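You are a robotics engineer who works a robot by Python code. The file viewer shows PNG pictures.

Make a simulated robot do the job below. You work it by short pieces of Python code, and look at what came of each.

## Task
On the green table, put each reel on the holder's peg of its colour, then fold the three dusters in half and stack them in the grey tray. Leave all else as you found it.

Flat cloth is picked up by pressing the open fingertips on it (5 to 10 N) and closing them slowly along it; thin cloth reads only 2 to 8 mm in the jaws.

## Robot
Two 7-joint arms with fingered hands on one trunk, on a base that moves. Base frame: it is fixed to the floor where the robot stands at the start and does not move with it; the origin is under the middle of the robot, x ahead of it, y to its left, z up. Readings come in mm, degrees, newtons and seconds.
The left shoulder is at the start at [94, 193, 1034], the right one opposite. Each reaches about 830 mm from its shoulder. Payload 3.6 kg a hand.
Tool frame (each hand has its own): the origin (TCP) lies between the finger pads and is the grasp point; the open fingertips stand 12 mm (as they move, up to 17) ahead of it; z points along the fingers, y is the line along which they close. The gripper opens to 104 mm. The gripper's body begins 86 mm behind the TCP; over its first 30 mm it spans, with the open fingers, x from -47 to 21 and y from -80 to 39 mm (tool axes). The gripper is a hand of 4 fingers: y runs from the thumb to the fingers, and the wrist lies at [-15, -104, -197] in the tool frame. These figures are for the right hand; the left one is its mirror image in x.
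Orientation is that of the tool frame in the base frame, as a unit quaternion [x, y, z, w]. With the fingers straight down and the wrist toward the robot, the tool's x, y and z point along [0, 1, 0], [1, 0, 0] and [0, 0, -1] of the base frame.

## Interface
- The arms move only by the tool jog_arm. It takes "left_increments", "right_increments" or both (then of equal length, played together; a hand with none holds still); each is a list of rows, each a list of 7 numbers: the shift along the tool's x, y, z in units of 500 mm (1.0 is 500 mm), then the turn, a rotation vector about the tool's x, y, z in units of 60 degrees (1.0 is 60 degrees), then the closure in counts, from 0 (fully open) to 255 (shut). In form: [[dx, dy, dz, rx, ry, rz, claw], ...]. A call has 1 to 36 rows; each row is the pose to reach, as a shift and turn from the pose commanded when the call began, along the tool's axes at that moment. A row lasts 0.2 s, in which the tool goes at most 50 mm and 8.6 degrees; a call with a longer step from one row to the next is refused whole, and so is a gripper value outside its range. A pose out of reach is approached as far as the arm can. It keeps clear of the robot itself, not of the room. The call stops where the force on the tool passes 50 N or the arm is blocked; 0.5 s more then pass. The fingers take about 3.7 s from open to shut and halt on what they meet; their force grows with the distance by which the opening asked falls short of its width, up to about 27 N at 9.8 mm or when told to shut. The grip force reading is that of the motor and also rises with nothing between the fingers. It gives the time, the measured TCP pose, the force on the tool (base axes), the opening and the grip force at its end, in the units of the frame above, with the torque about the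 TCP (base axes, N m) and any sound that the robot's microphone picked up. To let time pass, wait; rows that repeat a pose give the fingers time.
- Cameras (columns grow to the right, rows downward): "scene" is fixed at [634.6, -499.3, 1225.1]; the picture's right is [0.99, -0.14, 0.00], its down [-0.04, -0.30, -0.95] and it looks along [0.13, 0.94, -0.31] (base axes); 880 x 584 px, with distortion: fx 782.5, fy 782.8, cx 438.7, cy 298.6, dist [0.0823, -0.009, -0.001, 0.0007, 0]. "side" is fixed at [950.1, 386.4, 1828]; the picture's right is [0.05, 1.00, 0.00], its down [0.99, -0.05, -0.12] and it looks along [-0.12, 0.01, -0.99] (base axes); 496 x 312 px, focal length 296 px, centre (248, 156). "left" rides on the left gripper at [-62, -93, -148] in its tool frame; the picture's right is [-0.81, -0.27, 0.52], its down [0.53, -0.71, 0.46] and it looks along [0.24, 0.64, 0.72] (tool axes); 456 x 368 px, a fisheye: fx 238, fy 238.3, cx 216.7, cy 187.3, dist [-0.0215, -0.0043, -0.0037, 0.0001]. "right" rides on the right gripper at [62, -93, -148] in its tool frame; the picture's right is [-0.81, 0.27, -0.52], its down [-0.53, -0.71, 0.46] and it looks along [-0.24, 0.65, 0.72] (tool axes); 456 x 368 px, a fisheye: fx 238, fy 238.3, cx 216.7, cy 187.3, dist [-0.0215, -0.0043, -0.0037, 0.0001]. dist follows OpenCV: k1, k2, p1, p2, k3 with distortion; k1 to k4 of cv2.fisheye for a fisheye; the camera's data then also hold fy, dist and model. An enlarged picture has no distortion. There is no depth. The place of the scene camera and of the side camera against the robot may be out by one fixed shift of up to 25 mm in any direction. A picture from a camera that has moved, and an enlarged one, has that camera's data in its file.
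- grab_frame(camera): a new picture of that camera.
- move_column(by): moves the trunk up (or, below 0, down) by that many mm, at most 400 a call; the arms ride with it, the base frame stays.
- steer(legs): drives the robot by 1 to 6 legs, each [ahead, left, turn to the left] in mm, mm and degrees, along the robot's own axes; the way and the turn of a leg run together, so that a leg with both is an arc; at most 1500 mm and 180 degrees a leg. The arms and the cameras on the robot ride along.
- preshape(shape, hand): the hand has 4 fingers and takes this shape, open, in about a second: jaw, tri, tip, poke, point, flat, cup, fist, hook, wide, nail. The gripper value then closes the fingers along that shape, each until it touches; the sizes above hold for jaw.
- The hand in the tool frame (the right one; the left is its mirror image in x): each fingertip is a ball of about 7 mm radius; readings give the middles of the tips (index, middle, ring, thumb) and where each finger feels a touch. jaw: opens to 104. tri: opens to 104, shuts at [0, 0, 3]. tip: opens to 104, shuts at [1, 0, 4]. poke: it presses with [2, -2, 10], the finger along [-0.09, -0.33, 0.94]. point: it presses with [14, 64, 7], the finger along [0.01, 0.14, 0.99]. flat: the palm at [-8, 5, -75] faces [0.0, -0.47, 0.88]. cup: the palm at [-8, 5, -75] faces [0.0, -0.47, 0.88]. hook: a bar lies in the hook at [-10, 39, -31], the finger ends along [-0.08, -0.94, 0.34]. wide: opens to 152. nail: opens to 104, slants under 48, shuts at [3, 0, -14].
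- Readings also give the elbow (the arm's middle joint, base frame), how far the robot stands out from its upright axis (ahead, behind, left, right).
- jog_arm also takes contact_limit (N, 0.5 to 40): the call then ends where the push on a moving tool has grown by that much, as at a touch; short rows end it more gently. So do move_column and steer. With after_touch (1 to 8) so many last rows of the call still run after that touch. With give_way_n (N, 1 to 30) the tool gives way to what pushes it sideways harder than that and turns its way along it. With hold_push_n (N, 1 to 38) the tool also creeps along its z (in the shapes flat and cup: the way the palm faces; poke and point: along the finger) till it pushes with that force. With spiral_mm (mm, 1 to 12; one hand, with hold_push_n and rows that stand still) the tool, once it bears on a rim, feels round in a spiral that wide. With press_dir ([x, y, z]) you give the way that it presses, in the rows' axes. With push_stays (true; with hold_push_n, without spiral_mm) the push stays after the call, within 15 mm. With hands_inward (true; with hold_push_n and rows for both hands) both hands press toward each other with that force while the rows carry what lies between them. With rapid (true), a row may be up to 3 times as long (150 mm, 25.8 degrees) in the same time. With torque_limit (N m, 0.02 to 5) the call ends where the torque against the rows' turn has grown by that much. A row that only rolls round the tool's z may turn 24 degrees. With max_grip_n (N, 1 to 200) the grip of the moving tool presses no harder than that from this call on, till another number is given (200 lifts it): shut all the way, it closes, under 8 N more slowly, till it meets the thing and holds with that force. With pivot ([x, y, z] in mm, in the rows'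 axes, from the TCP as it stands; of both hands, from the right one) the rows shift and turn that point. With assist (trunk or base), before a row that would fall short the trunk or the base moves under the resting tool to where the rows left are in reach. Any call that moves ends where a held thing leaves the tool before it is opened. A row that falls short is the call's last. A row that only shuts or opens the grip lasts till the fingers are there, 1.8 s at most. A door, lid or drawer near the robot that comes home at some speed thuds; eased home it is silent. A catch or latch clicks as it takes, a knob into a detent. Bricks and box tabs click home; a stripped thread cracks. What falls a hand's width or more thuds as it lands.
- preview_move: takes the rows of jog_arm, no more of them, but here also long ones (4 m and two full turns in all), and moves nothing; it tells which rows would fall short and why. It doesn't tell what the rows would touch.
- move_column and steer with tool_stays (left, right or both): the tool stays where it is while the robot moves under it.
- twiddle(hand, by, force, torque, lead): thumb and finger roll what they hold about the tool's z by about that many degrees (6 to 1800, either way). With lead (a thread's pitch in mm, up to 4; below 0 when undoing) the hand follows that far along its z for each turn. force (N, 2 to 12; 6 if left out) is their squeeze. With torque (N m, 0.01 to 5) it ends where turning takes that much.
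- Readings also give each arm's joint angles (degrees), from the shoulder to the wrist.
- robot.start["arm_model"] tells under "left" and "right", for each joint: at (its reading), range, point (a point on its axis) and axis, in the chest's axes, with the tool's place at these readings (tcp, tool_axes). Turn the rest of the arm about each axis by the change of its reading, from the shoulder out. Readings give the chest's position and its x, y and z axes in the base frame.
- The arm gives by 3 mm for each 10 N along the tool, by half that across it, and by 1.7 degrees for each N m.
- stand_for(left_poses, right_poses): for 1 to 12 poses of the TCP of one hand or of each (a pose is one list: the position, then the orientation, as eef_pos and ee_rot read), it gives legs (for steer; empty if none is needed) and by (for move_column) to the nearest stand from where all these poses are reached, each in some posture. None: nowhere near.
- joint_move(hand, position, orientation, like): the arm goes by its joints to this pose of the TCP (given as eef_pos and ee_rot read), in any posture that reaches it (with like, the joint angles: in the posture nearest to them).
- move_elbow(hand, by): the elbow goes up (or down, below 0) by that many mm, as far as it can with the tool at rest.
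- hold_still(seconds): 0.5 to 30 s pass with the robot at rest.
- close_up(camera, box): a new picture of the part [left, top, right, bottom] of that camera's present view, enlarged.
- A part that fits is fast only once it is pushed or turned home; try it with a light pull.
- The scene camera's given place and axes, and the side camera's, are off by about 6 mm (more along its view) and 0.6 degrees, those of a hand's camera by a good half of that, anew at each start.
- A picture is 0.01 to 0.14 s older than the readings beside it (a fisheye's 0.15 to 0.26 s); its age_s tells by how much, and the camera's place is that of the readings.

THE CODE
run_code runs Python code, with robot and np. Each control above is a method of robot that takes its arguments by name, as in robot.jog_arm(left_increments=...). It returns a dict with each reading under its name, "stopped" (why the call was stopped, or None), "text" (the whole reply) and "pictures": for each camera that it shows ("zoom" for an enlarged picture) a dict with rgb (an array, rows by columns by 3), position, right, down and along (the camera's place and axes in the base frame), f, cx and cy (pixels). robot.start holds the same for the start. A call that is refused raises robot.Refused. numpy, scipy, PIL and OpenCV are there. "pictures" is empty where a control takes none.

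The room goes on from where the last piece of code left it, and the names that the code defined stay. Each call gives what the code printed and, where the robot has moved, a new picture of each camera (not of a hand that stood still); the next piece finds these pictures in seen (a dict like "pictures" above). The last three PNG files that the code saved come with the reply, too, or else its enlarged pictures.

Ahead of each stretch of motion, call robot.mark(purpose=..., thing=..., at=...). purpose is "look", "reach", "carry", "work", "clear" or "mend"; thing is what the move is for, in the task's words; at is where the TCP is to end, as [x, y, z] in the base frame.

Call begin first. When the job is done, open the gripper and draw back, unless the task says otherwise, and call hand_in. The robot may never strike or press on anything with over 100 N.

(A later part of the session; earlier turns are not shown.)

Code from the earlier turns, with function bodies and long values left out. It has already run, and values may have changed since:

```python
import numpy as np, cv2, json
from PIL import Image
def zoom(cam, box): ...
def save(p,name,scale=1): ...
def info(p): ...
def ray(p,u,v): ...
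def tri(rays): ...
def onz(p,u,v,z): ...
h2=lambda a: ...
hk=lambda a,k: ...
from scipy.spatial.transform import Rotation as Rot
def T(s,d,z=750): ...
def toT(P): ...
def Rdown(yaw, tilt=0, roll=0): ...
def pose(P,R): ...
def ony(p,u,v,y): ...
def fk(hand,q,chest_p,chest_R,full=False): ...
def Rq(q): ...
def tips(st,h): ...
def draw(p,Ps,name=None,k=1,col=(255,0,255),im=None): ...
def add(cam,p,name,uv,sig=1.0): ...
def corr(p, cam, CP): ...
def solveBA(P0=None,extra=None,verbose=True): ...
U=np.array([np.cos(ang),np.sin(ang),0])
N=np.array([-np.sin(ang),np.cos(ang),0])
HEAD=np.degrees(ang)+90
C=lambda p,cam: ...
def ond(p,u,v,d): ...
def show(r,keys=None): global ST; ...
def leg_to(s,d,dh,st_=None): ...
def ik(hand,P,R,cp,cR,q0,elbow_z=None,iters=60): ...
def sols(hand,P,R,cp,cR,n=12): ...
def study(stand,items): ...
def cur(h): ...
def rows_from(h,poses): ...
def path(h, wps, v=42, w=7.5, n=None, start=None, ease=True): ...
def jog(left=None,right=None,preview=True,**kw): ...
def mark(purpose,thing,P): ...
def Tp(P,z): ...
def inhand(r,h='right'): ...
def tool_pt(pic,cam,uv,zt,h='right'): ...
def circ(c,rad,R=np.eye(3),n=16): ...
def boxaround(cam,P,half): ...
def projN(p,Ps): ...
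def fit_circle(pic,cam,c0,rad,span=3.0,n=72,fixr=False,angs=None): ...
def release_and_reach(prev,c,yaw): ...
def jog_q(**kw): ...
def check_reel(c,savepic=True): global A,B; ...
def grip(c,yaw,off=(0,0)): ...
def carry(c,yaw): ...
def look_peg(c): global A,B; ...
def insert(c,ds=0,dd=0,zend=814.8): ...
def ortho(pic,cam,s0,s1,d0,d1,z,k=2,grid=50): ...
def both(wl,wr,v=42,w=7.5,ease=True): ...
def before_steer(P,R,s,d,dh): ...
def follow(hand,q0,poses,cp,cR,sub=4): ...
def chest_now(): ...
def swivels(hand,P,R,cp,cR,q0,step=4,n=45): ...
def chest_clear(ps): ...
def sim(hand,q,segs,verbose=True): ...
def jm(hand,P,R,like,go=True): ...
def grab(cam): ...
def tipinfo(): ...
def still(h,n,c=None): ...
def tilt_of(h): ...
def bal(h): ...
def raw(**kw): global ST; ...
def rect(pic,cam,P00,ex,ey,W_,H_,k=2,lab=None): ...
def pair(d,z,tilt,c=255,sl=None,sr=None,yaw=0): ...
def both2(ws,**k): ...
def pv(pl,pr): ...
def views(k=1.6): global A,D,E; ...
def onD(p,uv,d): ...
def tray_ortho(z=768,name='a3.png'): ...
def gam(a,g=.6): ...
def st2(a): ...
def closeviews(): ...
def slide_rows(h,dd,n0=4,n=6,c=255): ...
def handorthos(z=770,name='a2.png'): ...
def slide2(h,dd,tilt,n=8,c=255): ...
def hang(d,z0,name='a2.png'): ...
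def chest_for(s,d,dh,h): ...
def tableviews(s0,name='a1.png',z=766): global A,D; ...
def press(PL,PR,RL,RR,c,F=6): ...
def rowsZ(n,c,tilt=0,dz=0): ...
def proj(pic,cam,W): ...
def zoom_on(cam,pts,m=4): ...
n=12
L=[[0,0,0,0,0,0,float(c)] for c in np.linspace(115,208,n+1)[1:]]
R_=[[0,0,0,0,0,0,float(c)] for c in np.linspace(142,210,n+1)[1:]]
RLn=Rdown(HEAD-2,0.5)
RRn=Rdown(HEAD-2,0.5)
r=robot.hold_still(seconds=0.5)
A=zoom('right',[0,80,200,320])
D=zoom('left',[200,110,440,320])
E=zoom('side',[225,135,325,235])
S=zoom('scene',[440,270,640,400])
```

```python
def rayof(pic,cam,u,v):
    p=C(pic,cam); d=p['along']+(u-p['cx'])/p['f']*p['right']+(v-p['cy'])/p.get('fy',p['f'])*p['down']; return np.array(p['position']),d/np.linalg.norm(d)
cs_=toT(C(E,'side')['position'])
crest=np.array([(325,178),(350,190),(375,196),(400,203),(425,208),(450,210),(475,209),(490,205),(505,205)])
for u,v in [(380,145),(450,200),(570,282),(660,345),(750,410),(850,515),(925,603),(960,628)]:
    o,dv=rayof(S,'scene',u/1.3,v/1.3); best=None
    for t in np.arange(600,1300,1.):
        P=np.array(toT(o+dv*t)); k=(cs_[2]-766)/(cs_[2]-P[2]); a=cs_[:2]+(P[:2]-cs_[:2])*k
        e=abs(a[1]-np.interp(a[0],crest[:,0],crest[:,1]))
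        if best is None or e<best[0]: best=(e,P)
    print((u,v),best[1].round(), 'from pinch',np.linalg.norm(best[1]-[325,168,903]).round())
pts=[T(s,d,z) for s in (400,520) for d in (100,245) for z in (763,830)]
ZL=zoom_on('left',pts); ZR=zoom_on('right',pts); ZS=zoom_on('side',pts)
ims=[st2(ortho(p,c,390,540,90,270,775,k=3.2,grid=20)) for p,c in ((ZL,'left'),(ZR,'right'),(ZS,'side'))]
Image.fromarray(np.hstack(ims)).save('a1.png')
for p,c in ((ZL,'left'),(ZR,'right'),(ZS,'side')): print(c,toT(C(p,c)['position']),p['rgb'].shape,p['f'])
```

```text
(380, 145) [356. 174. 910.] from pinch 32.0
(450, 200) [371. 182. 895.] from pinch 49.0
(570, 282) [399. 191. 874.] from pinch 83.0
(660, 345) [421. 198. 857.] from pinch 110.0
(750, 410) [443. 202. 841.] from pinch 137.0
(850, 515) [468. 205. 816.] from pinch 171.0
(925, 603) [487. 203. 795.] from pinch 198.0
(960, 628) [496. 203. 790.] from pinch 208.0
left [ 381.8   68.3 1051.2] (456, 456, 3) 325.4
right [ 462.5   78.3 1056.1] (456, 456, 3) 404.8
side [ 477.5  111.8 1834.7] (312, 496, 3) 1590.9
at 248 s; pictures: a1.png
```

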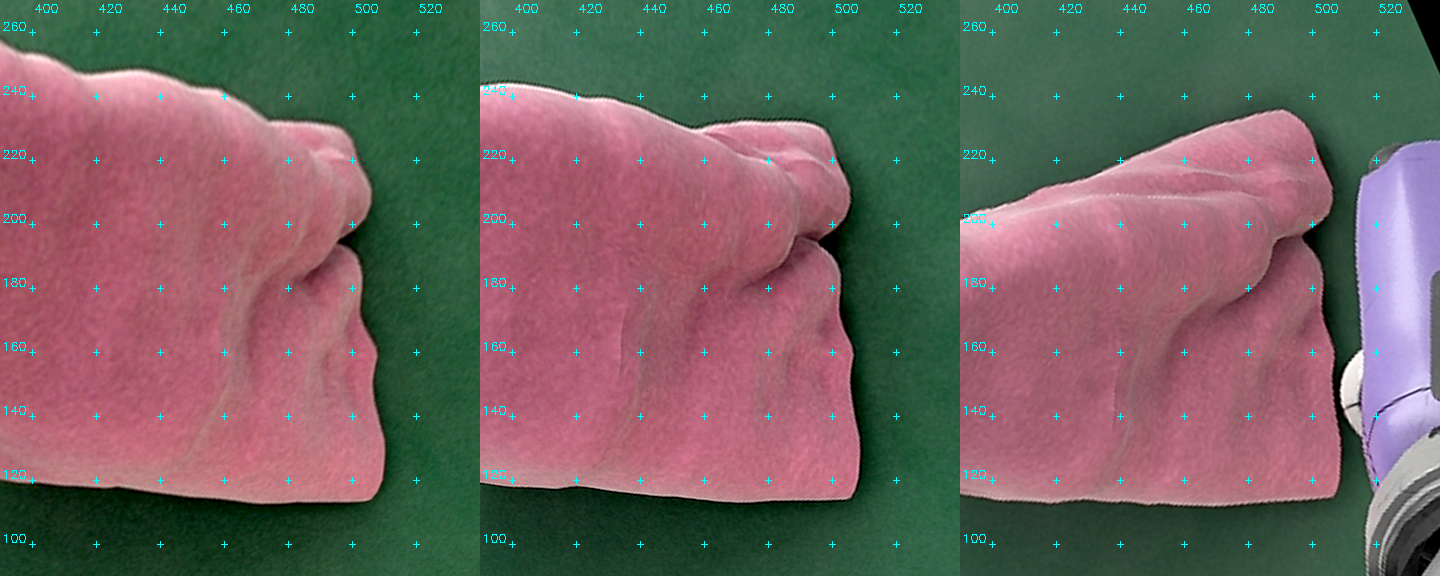

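```python
def Rroll(yaw,tilt,roll): return Rdown(yaw,tilt,roll)
Rt=Rdown(HEAD,0,35); print('z axis along U for roll +35:',round(Rt[:,2]@U,2))
sg=-np.sign(Rt[:,2]@U)   # sign of roll that points the fingers to the left
RR35=Rdown(HEAD,0,sg*35)
for zl,tl,dl in ((1000,10,185),(1015,12,190),(1030,15,200)):
    pl,pr=both([(T(335,172,950),Rdown(HEAD-2,4),250),(T(350,dl,zl),Rdown(HEAD,tl),250)],[(T(545,172,900),Rdown(HEAD,0,sg*15),200),(T(540,180,880),RR35,150)],v=20,w=5)
    print(zl,len(pl)); pv(pl,pr)
print(robot.start['arm_model']['left'])
```

```text
z axis along U for roll +35: -0.57
1000 9
every row is in reach
1015 9
every row is in reach
1030 9
every row is in reach
{'at': [58.71, 82.35, 10.21, 117.35, 81.38, -89.52, 25.75], 'range': [[-66.0, 170.0], [-23.0, 147.0], [-147.0, 147.0], [2.0, 144.0], [-164.0, 164.0], [-115.0, 115.0], [-172.0, 172.0]], 'point': [[20.0, 124.6, 0.0], [20.0, 192.6, 0.0], [30.6, 285.4, -6.5], [66.0, 502.5, 5.6], [98.5, 488.5, 95.6], [151.1, 403.4, 263.9], [203.8, 403.4, 248.0]], 'axis': [[0.0, -1.0, 0.0], [0.5194, 0.0, 0.8545], [-0.1137, -0.9911, 0.0691], [0.9256, -0.131, -0.3552], [-0.2685, 0.4344, -0.8598], [-0.1252, -0.9007, -0.416], [-0.9573, -0.0004, 0.289]], 'slides': [False, False, False, False, False, False, False], 'tcp': [351.9, 388.5, 166.5], 'tool_axes': [[-0.0004, 1.0, 0.0], [0.8069, 0.0003, 0.5906], [0.5906, 0.0003, -0.8069]]}
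at 248 s; pictures: scene, side
```

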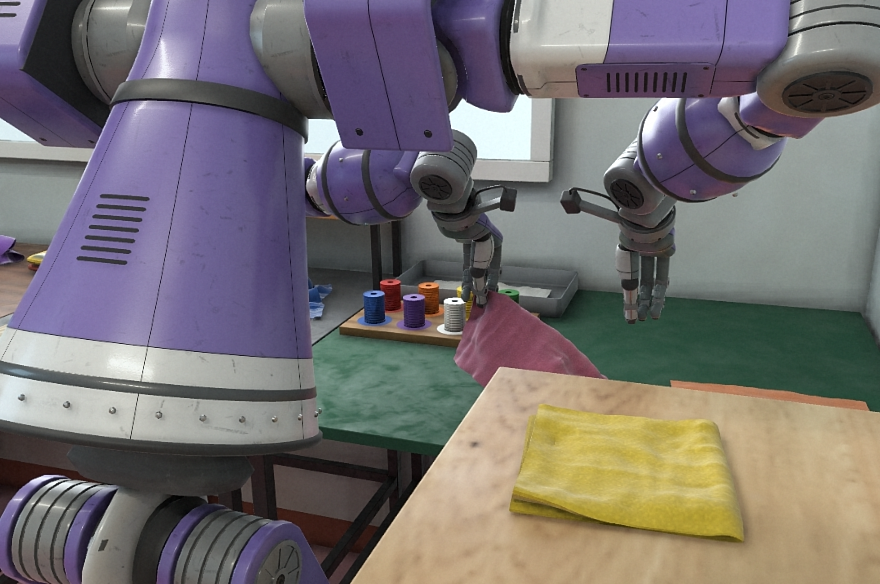

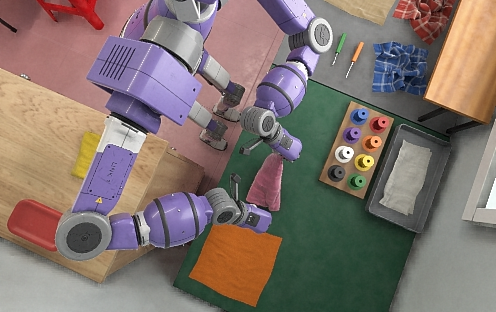

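```python
mark('mend','pink duster',T(350,190,1022))
pl,pr=both([(T(335,174,955),Rdown(HEAD-2,3),250),(T(350,190,1022),Rdown(HEAD,10),250)],[(T(545,175,898),Rdown(HEAD,0,15),200),(T(540,190,885),Rdown(HEAD,0,35),140)],v=13,w=5)
r=jog_q(left=pl,right=pr); tipinfo()
```

```text
left T [ 349.5  190.  1022.2] F [-0.1, 0.2, -0.2] w 5.3 gf 7.4 elb [  61.  145. 1193.] stop: None []
right T [540.1 190.4 885.6] F [-0.1, -1.6, -1.7] w 45.9 gf 0.2 elb [ 678. -145. 1212.] stop: None []
left tips [[-5.5, 9.9, 4.3], [10.7, 9.1, 2.8], [27.0, 6.1, 0.0], [-1.4, -3.7, 0.7]] touch None tq [-0.01, -0.02, -0.02] meanF None
right tips [[6.2, 30.0, 4.5], [-10.9, 30.9, 4.4], [-27.7, 30.8, 0.7], [-0.1, -31.0, 3.9]] touch None tq [0.32, 0.08, -0.1] meanF None
at 251 s; pictures: scene, right, left, side
```

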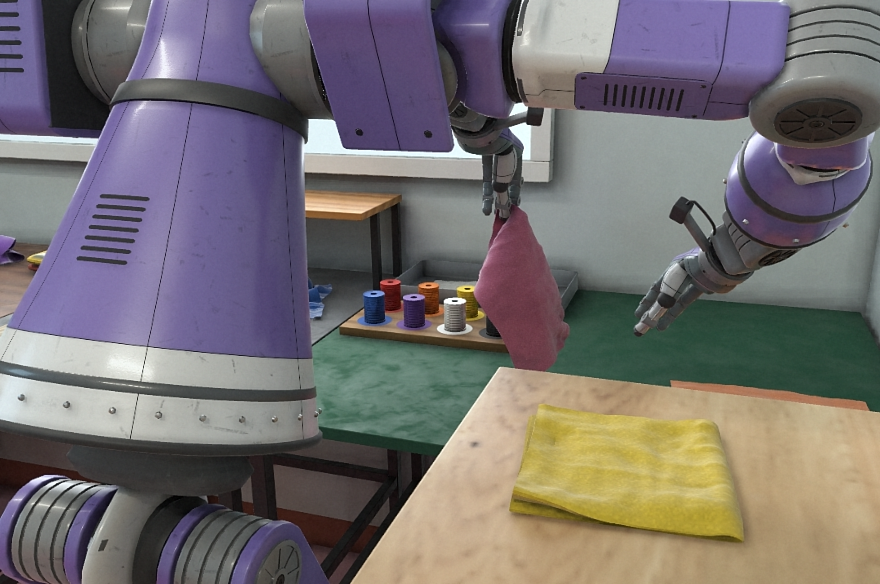

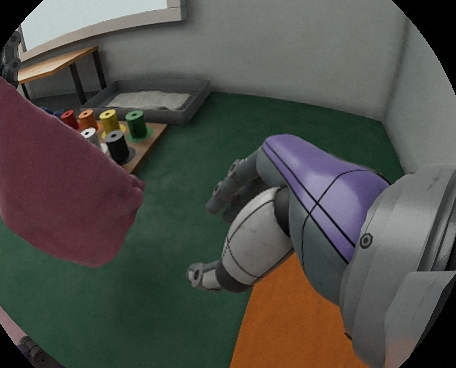

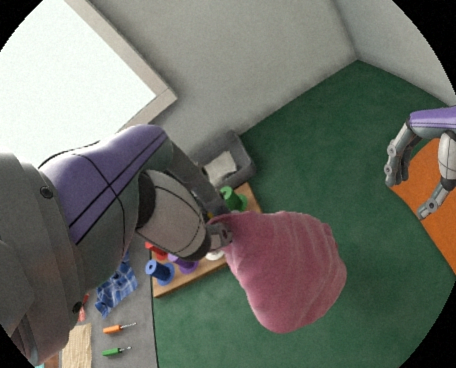

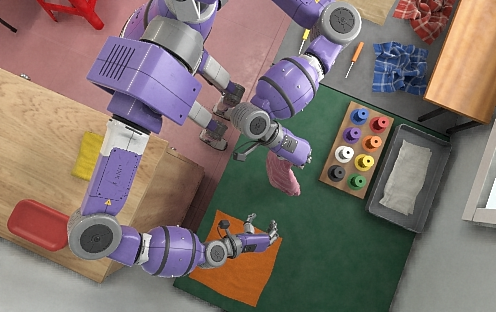

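```python
pts=[T(s,d,z) for s in (310,480) for d in (130,250) for z in (770,1010)]
ZC=zoom('scene',[455,195,605,385]); ZR=zoom('right',[0,80,170,290]); ZS=zoom('side',[255,140,320,210]); ZL=zoom('left',[205,195,365,345])
save(st2(ZC['rgb']),'a1.png',1.6)
save(np.hstack([st2(ZR['rgb']),st2(ZL['rgb'])]),'a2.png',1.6)
Image.fromarray(st2(ortho(ZS,'side',300,490,110,270,850,k=5,grid=20))).save('a3.png')
```

```text
at 254 s; pictures: a1.png, a2.png, a3.png
```

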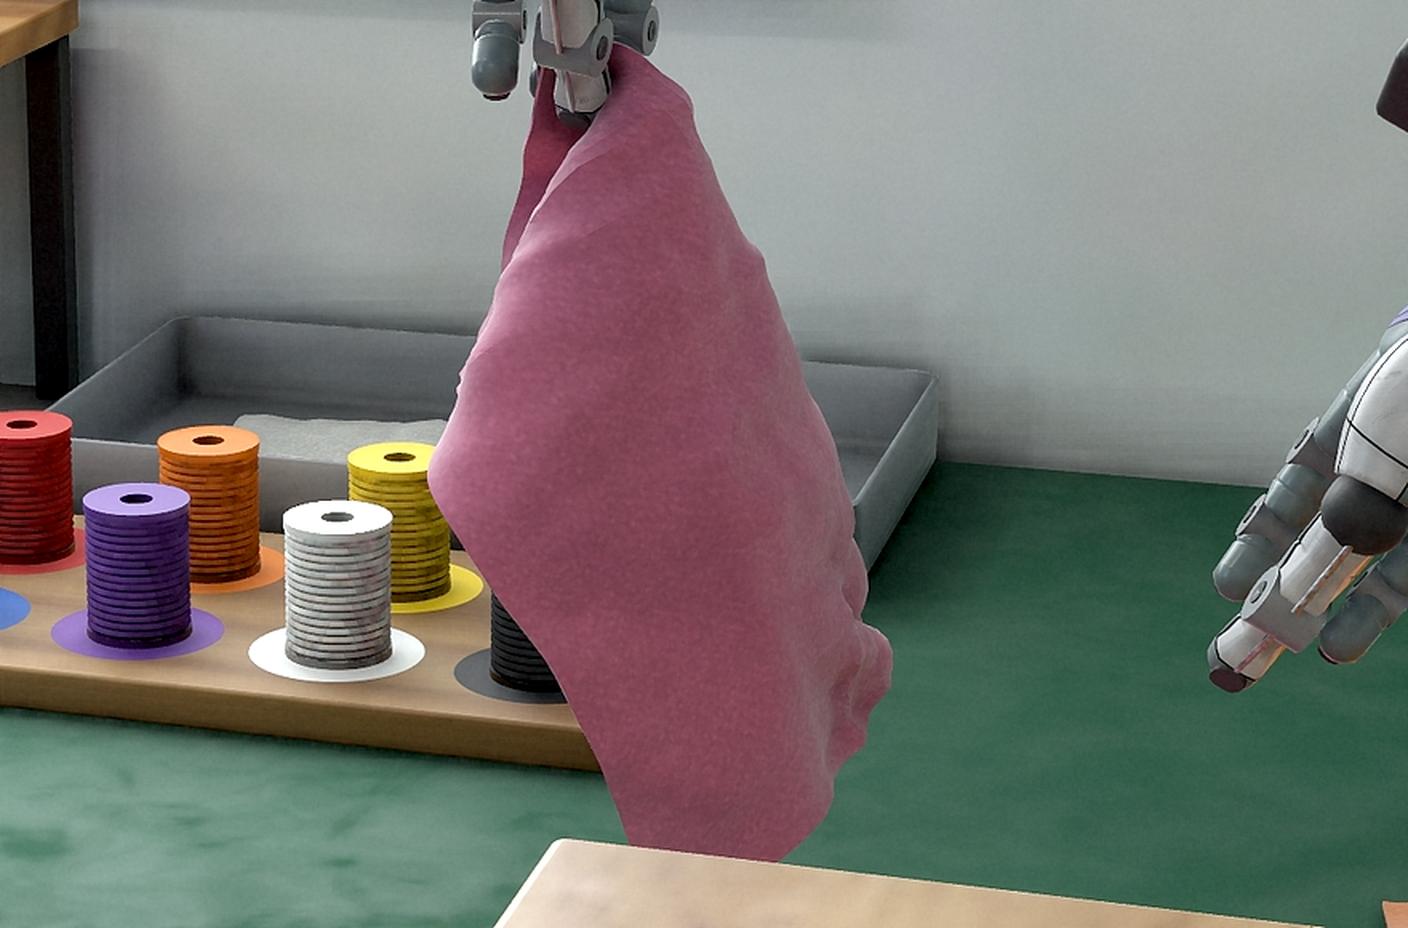

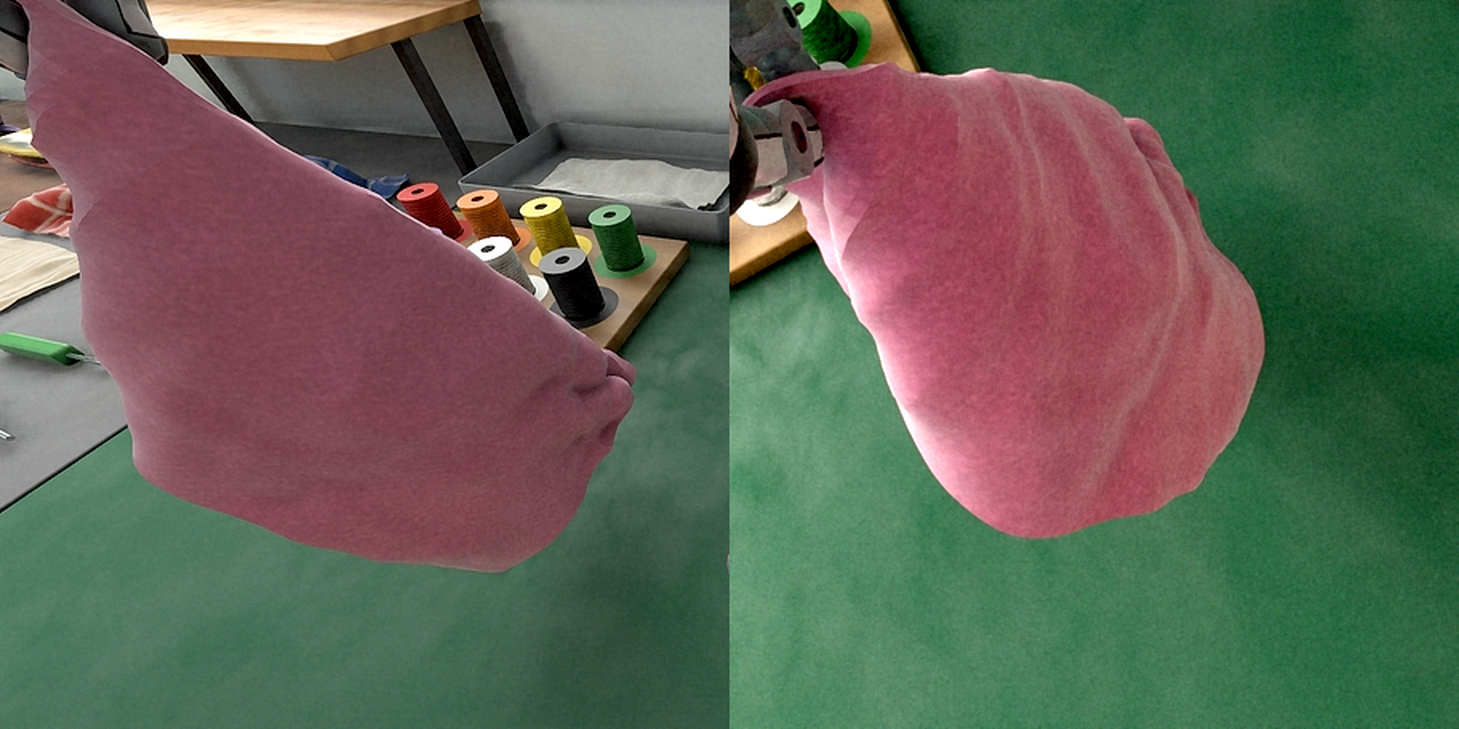

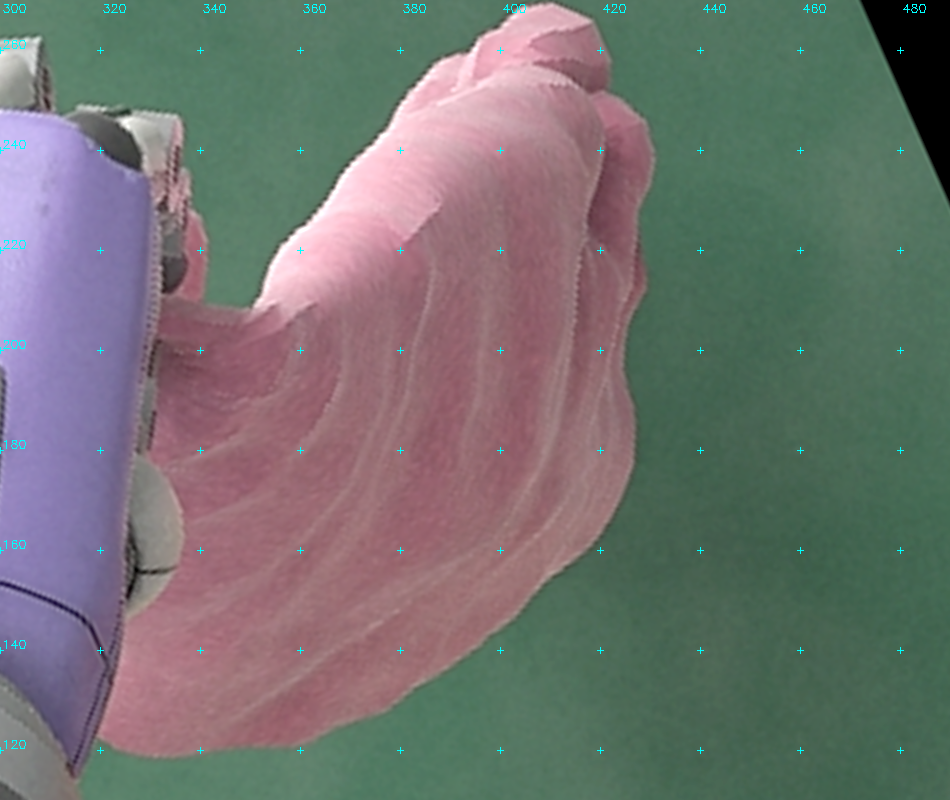

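```python
ZC2=zoom('scene',[520,290,590,375]); ZR2=zoom('right',[95,155,165,235]); ZS2=zoom('side',[278,172,312,206])
for p in (ZC2,ZR2,ZS2): print(p['rgb'].shape)
save(st2(ZC2['rgb']),'a1.png',1.3); save(st2(ZR2['rgb']),'a2.png',1.7); save(st2(ZS2['rgb']),'a3.png',2.2)
```

```text
(580, 880, 3)
(456, 456, 3)
(312, 496, 3)
at 255 s; pictures: a1.png, a2.png, a3.png
```

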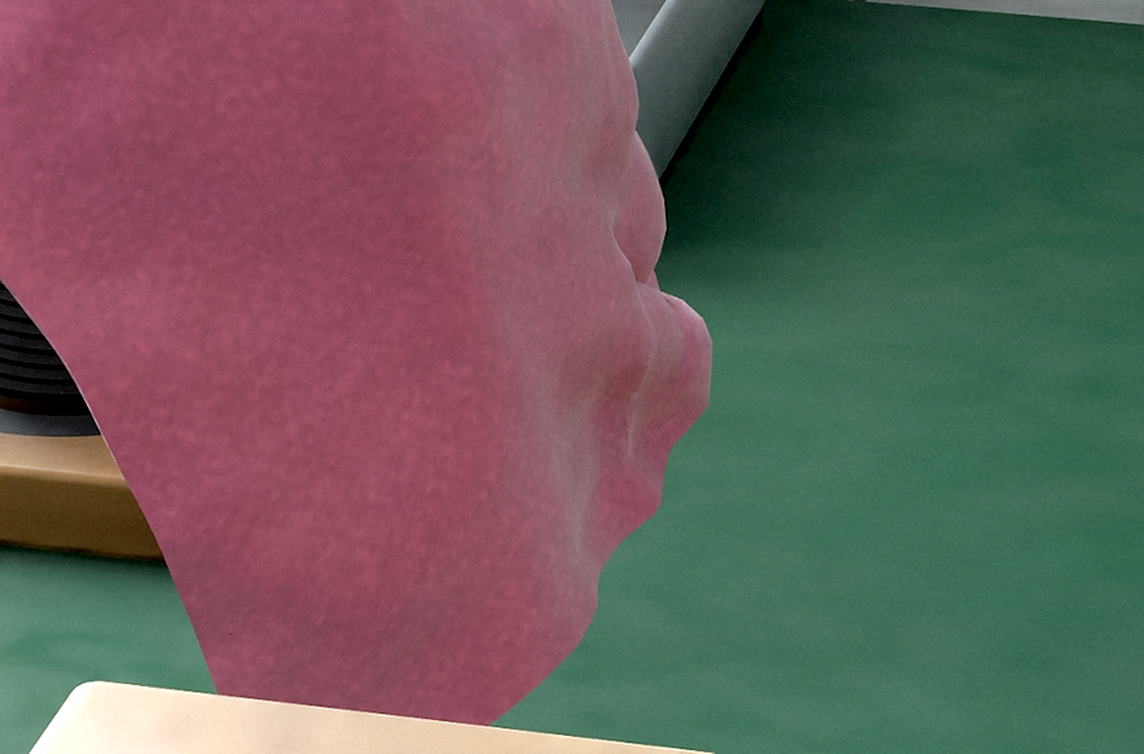

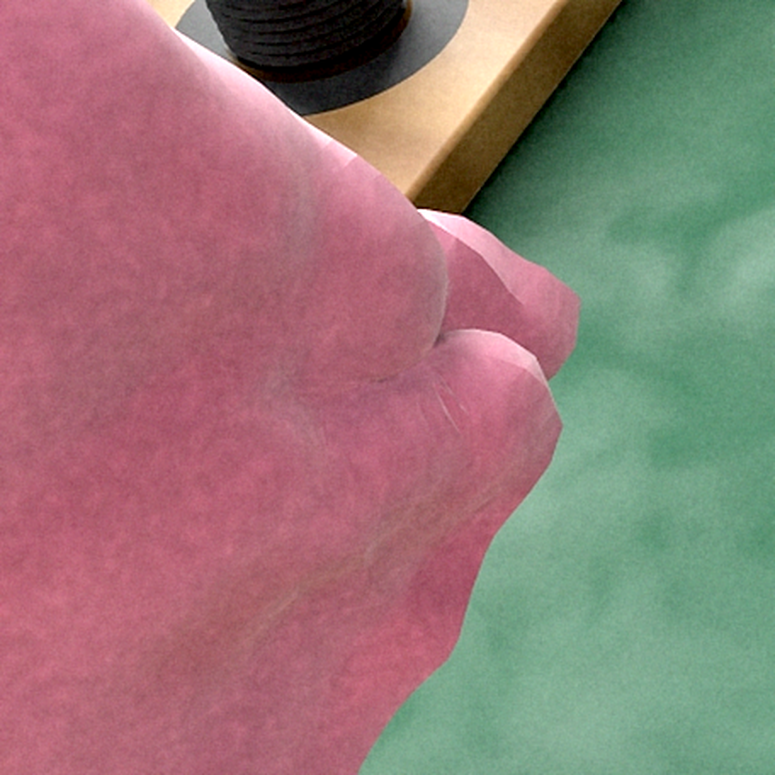

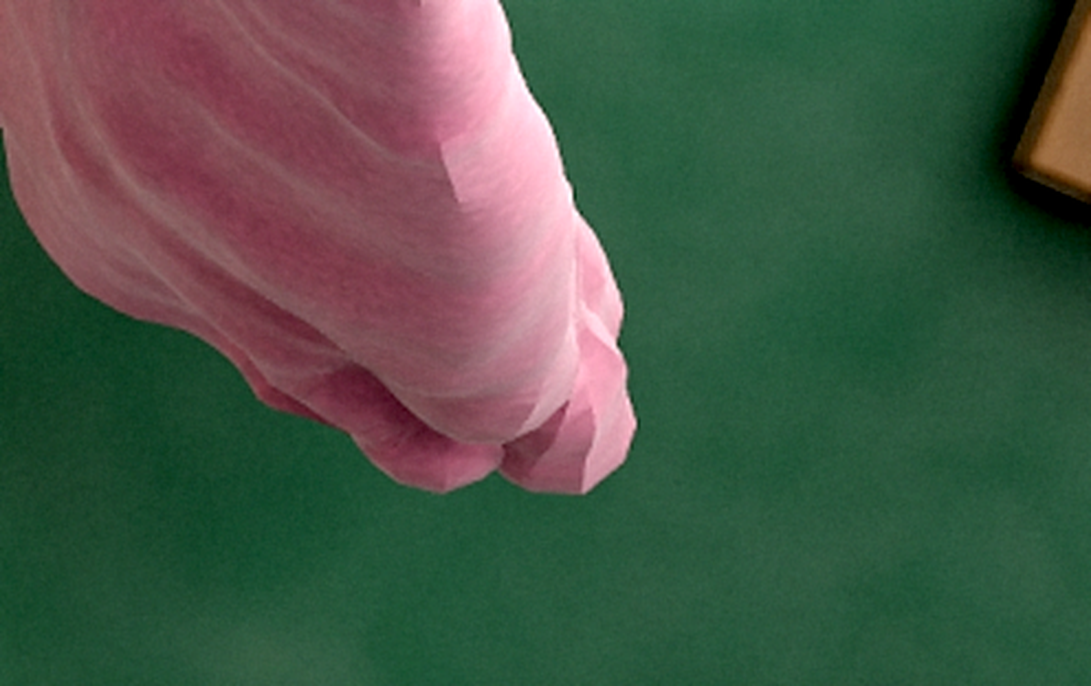

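```python
Pn,e=tri([rayof(ZC2,'scene',640/1.3,283/1.3),rayof(ZR2,'right',440/1.7,342/1.7),rayof(ZS2,'side',500/2.2,445/2.2)]); print('notch',toT(Pn),e)
P1,e=tri([rayof(ZC2,'scene',705/1.3,322/1.3),rayof(ZR2,'right',538/1.7,362/1.7),rayof(ZS2,'side',440/2.2,488/2.2)]); print('lobe1',toT(P1),e)
P2,e=tri([rayof(ZR2,'right',578/1.7,305/1.7),rayof(ZS2,'side',585/2.2,492/2.2)]); print('lobe2',toT(P2),e)
# fold line: right-camera silhouette against the top-view crest
cs_=np.array(toT(C(ZS,'side')['position']))
crest=np.array([(355,208),(362,216),(372,225),(385,237),(396,248),(406,255)])
from scipy.spatial import cKDTree
cr=np.array([[np.interp(t,range(len(crest)),crest[:,k]) for k in (0,1)] for t in np.linspace(0,len(crest)-1,200)]); kd=cKDTree(cr)
for u,v in [(140,45),(220,110),(300,158),(400,208),(490,268),(550,310),(595,340)]:
    o,dv=rayof(ZR,'right',u/1.6,v/1.6); best=None
    for t in np.arange(100,450,1.):
        P=np.array(toT(o+dv*t)); k=(cs_[2]-850)/(cs_[2]-P[2]); a=cs_[:2]+(P[:2]-cs_[:2])*k
        e=kd.query(a)[0]
        if best is None or e<best[0]: best=(e,P)
    print((u,v),best[1].round(),round(best[0],1),'from pinch',np.linalg.norm(best[1]-[350,192,1022]).round())
for nm,(a,b) in {'near-left corner':((430,485),(135,468)),}.items():
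    P,e=tri([rayof(ZC,'scene',a[0]/1.6,a[1]/1.6),rayof(ZR,'right',b[0]/1.6,b[1]/1.6)]); print(nm,toT(P),e)
P,e=tri([rayof(ZC,'scene',831/1.6,805/1.6),rayof(ZR,'right',562/1.6,535/1.6)]); print('edge pt',toT(P),e)
```

```text
notch [423.3 246.2 851.2] [1.2, 3.3, 3.0]
lobe1 [434.9 243.8 847.8] [0.8, 1.2, 0.8]
lobe2 [425.3 267.1 833.1] [0.2, 0.2]
(140, 45) [ 377.  193. 1021.] 0.1 from pinch 27.0
(220, 110) [ 378.  197. 1004.] 0.0 from pinch 34.0
(300, 158) [381. 205. 987.] 0.3 from pinch 48.0
(400, 208) [390. 218. 964.] 0.4 from pinch 75.0
(490, 268) [397. 232. 930.] 0.2 from pinch 111.0
(550, 310) [404. 244. 898.] 0.3 from pinch 145.0
(595, 340) [411. 256. 868.] 5.2 from pinch 177.0
near-left corner [326.8 122.4 917.4] [5.9, 5.9]
edge pt [430.2 165.9 824.2] [1.0, 1.0]
at 255 s; pictures: none, as the robot has not moved
```

```python
G=T(408,236,862); RG=Rdown(HEAD+57,0,38)
print('tool x,y,z in T:',[np.round([RG[:,k]@U,RG[:,k]@N,RG[2,k]],2) for k in range(3)])
wps=[(T(497,262,888),Rdown(HEAD+36,0,37),122),(T(447,284,880),Rdown(HEAD+55,0,38),115),(T(424,260,869),RG,115),(G,RG,115)]
pr=path('right',wps,v=17,w=6.5); print(len(pr))
print(robot.preview_move(right_increments=rows_from('right',pr))['text'].split('\nleft fingertips')[0])
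mark('reach','pink duster',G)
r=jog_q(right=pr); tipinfo(); print(r['right_joint angles'])
```

```text
tool x,y,z in T: [array([-0.4, -0.7,  0.6]), array([-0.8,  0.5,  0. ]), array([-0.3, -0.5, -0.8])]
15
every row is in reach
right fingertips at the last pose, as now bent (base frame): [[927.0, 565.0, 862.0], [938.0, 572.0, 852.0], [952.0, 580.0, 844.0], [963.0, 514.0, 859.0]]
right T [408.7 236.2 861. ] F [-1.2, -1.3, -1.5] w 55.5 gf 0.1 elb [ 587.   16. 1101.] stop: None []
left tips [[-5.5, 9.9, 4.3], [10.7, 9.1, 2.8], [27.0, 6.1, 0.0], [-1.4, -3.7, 0.7]] touch None tq [0.0, -0.03, -0.04] meanF None
right tips [[5.5, 34.9, 4.5], [-10.9, 36.2, 3.9], [-27.7, 35.2, -0.1], [-0.2, -35.9, 2.9]] touch None tq [0.15, 0.06, -0.18] meanF None
[73.2, 48.6, -65.9, 61.8, 123.6, -76.7, -48.9]
at 258 s; pictures: scene, right, side
```

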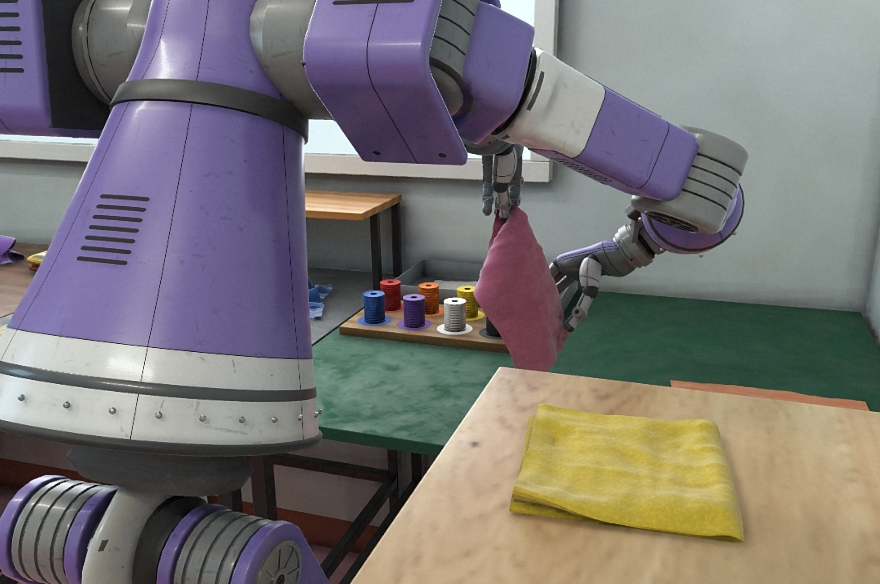

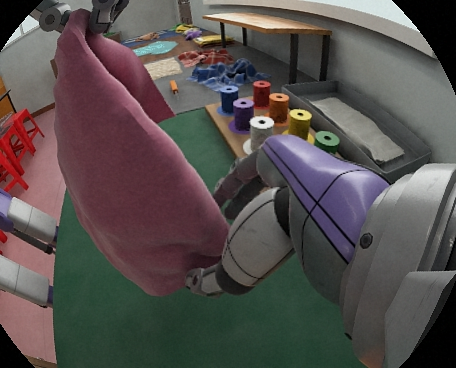

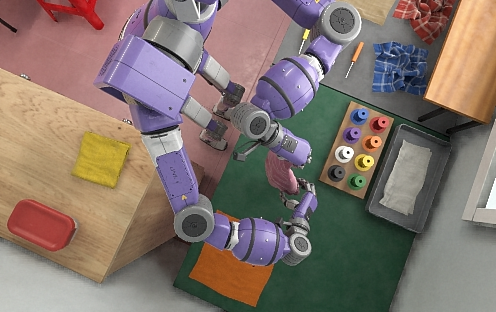

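```python
ZC=zoom('scene',[500,250,650,385]); ZR=zoom('right',[110,150,280,320]); ZS=zoom('side',[265,160,325,220])
save(st2(ZC['rgb']),'a1.png',1.3)
save(st2(ZR['rgb']),'a2.png',1.7)
Image.fromarray(st2(ortho(ZS,'side',330,500,160,320,862,k=5,grid=20))).save('a3.png')
```

```text
at 258 s; pictures: a1.png, a2.png, a3.png
```

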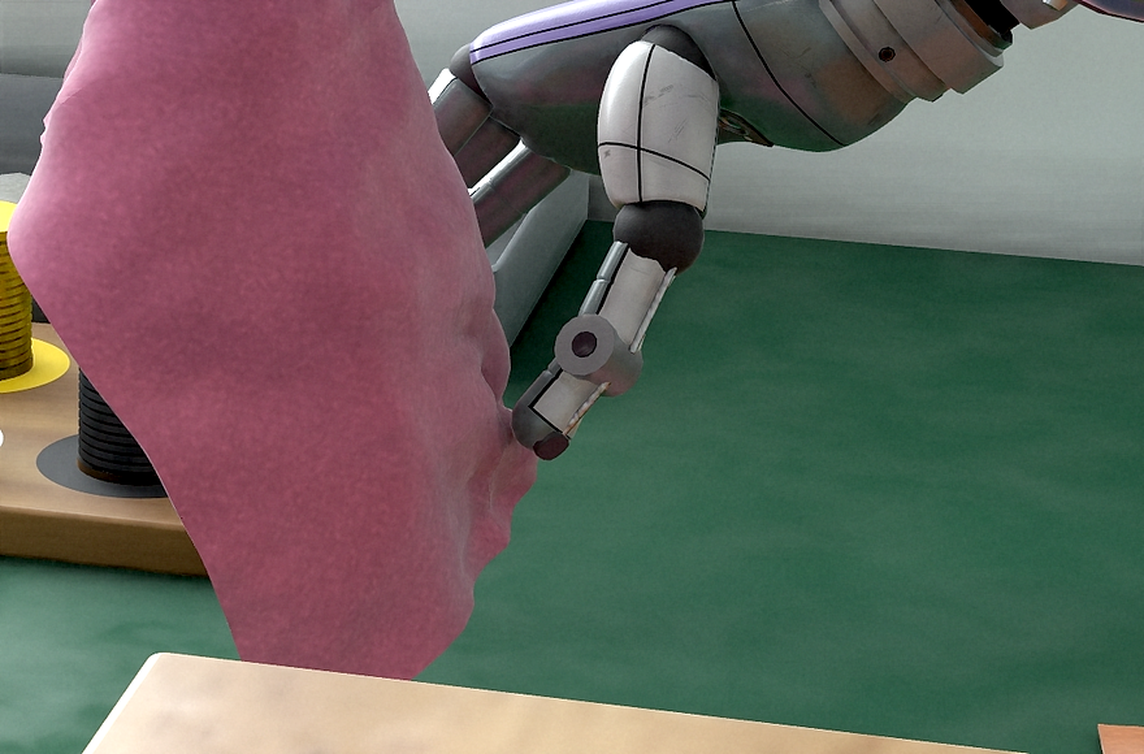

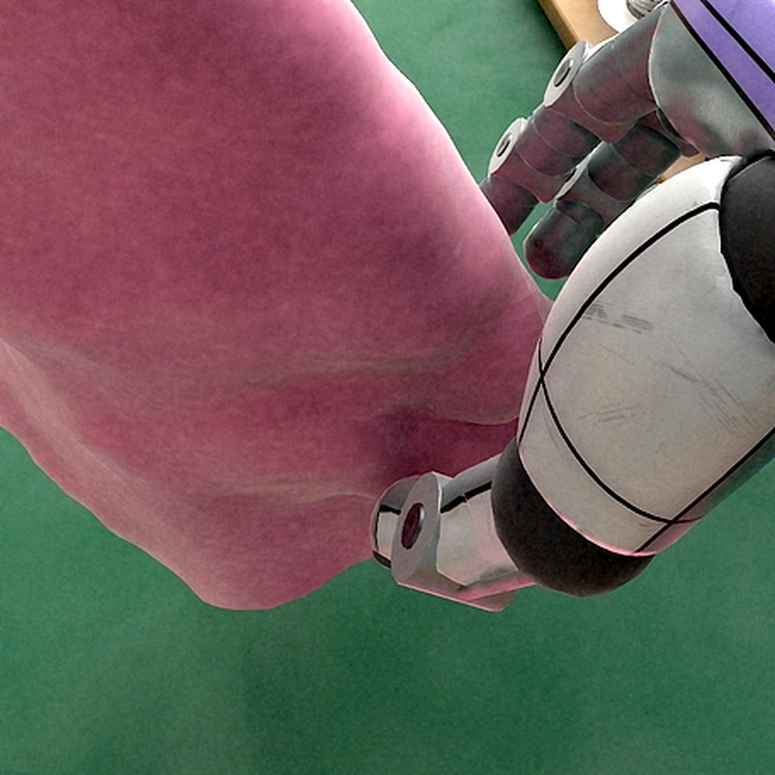

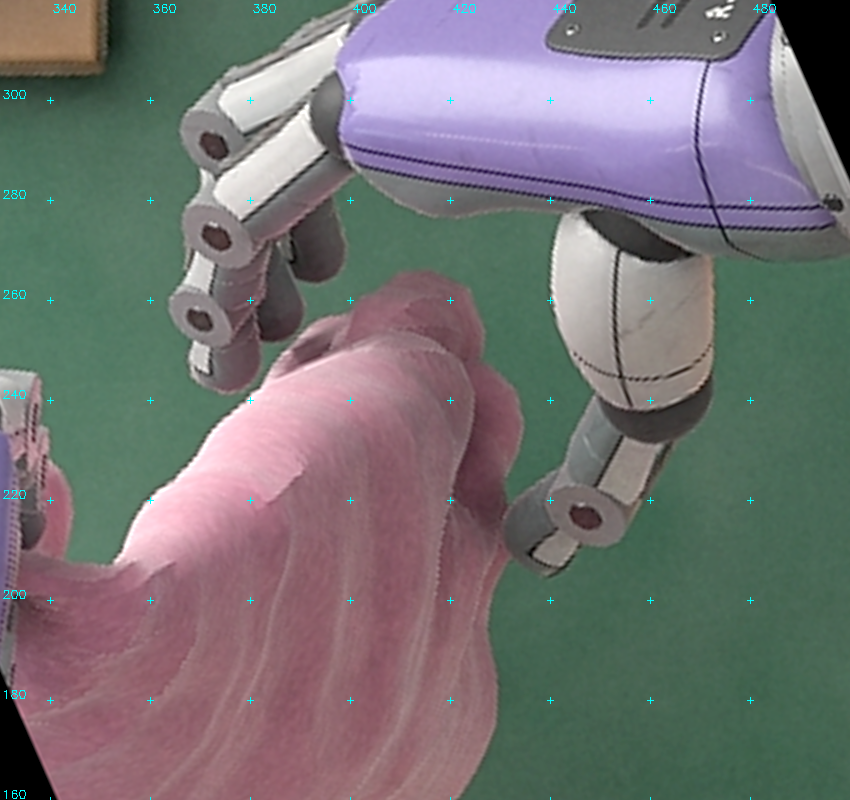

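```python
mark('mend','pink duster',T(408.7,236.2,861))
r=raw(right_increments=rowsZ(3,250),max_grip_n=9); tipinfo()
ZR=zoom('right',[110,150,280,320]); save(st2(ZR['rgb']),'a2.png',1.5)
ZS=zoom('side',[265,160,325,220]); Image.fromarray(st2(ortho(ZS,'side',330,500,160,320,862,k=4,grid=20))).save('a3.png')
def swing(PL1,PR1,RL1,RR1,n,cl=250,cr=250):
    PL0,RL0=cur('left'); PR0,RR0=cur('right')
    v0=PR0-PL0; v1=PR1-PL1; l0,l1=np.linalg.norm(v0),np.linalg.norm(v1)
    ax=np.cross(v0,v1); ang=np.arctan2(np.linalg.norm(ax),v0@v1); ax/=np.linalg.norm(ax)
    wt=np.ones(n); wt[0]=.4; wt[1]=.8; wt[-1]=.35; wt[-2]=.75; us=np.cumsum(wt)/wt.sum()
    pl=[];pr=[]
    for u in us:
        v=Rot.from_rotvec(ax*ang*u).apply(v0)/l0*(l0+(l1-l0)*u**2)
        P=PL0+(PL1-PL0)*u**1.5
        pl.append((P,RL0@Rot.from_rotvec(Rot.from_matrix(RL0.T@RL1).as_rotvec()*u).as_matrix(),cl))
        pr.append((P+v,RR0@Rot.from_rotvec(Rot.from_matrix(RR0.T@RR1).as_rotvec()*u).as_matrix(),cr))
    return pl,pr
pl,pr=swing(T(285,255,985),T(472,255,985),Rdown(HEAD,8),Rdown(HEAD,8),17)
pv(pl,pr)
print([tuple(np.round(toT(p[0]))) for p in pr[::3]])
```

```text
right T [408.7 236.6 861.3] F [-1.0, -1.6, -1.5] w 0.6 gf 0.9 bal 0.274 tilt [ 0.  37.8] stop: None
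left tips [[-5.5, 9.9, 4.3], [10.7, 9.1, 2.8], [27.0, 6.1, 0.0], [-1.4, -3.7, 0.7]] touch None tq [0.0, -0.04, -0.05] meanF [-0.31, 0.13, -0.24]
right tips [[5.8, 3.9, 3.4], [-11.4, 5.2, 3.0], [-28.2, -0.7, 0.9], [0.0, -11.4, 3.1]] touch None tq [0.17, 0.09, -0.2] meanF [-0.94, -1.37, -1.45]
every row is in reach
[(np.float64(414.0), np.float64(236.0), np.float64(863.0)), (np.float64(443.0), np.float64(237.0), np.float64(877.0)), (np.float64(466.0), np.float64(240.0), np.float64(898.0)), (np.float64(479.0), np.float64(244.0), np.float64(923.0)), (np.float64(481.0), np.float64(249.0), np.float64(952.0)), (np.float64(474.0), np.float64(254.0), np.float64(981.0))]
at 262 s; pictures: scene, right, side, a2.png, a3.png
```

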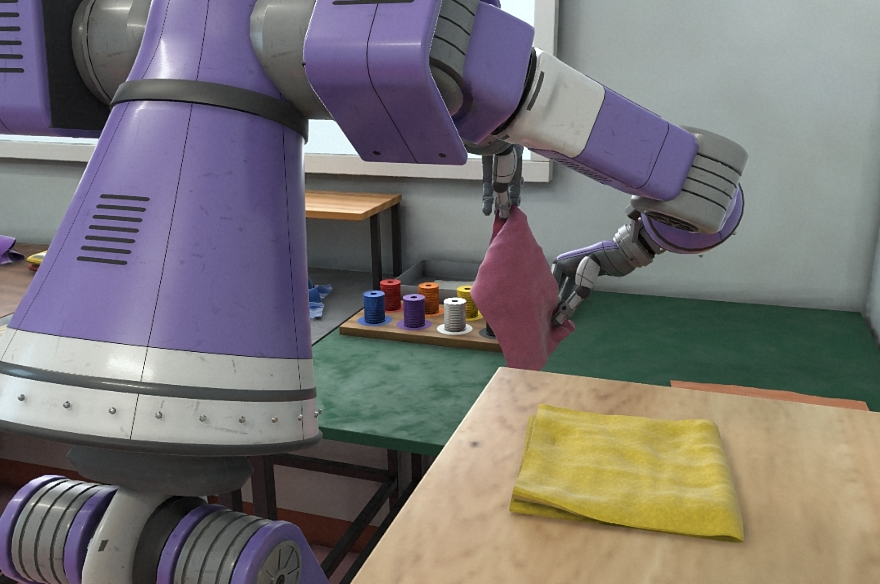

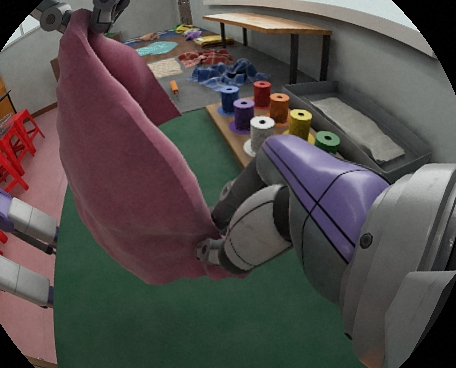

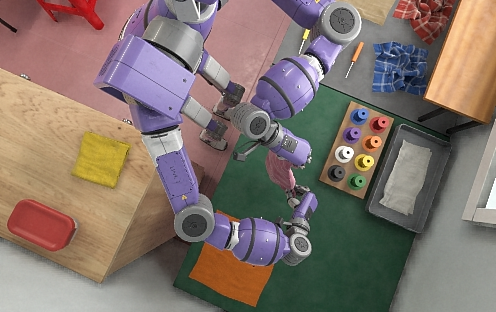

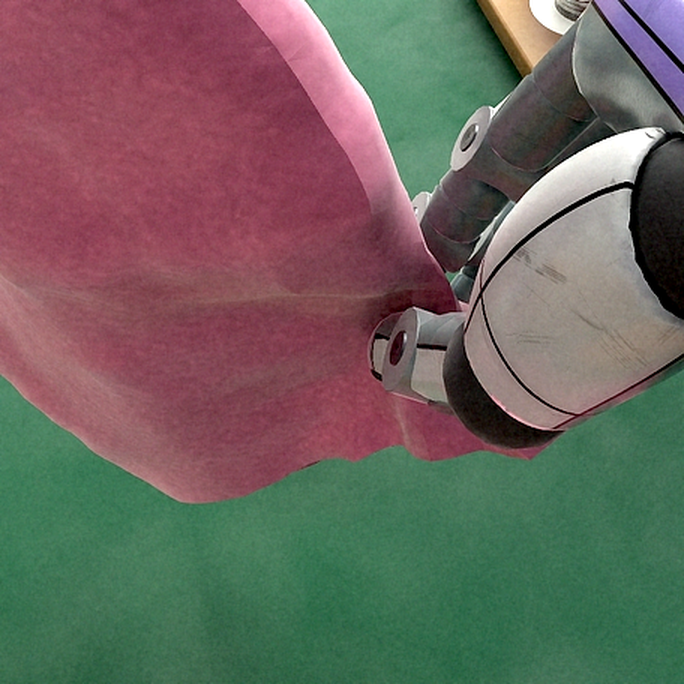

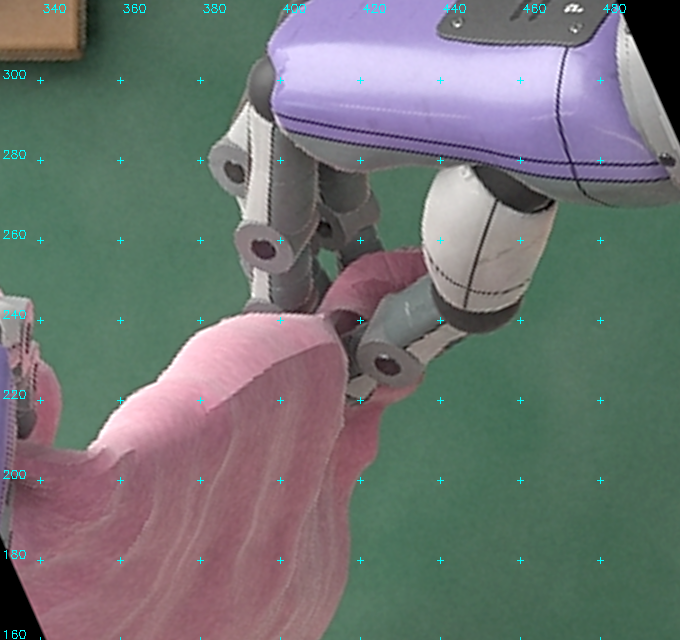

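```python
ZC=zoom('scene',[535,280,605,350]); ZR=zoom('right',[185,205,265,290]); ZS=zoom('side',[280,178,312,206]); ZL=zoom('left',[280,190,360,270])
save(st2(ZC['rgb']),'a1.png',1.2)
save(np.hstack([st2(ZR['rgb']),st2(ZL['rgb'])]),'a2.png',1.5)
Image.fromarray(st2(ortho(ZS,'side',370,460,200,290,862,k=8,grid=10))).save('a3.png')
```

```text
at 263 s; pictures: a1.png, a2.png, a3.png
```

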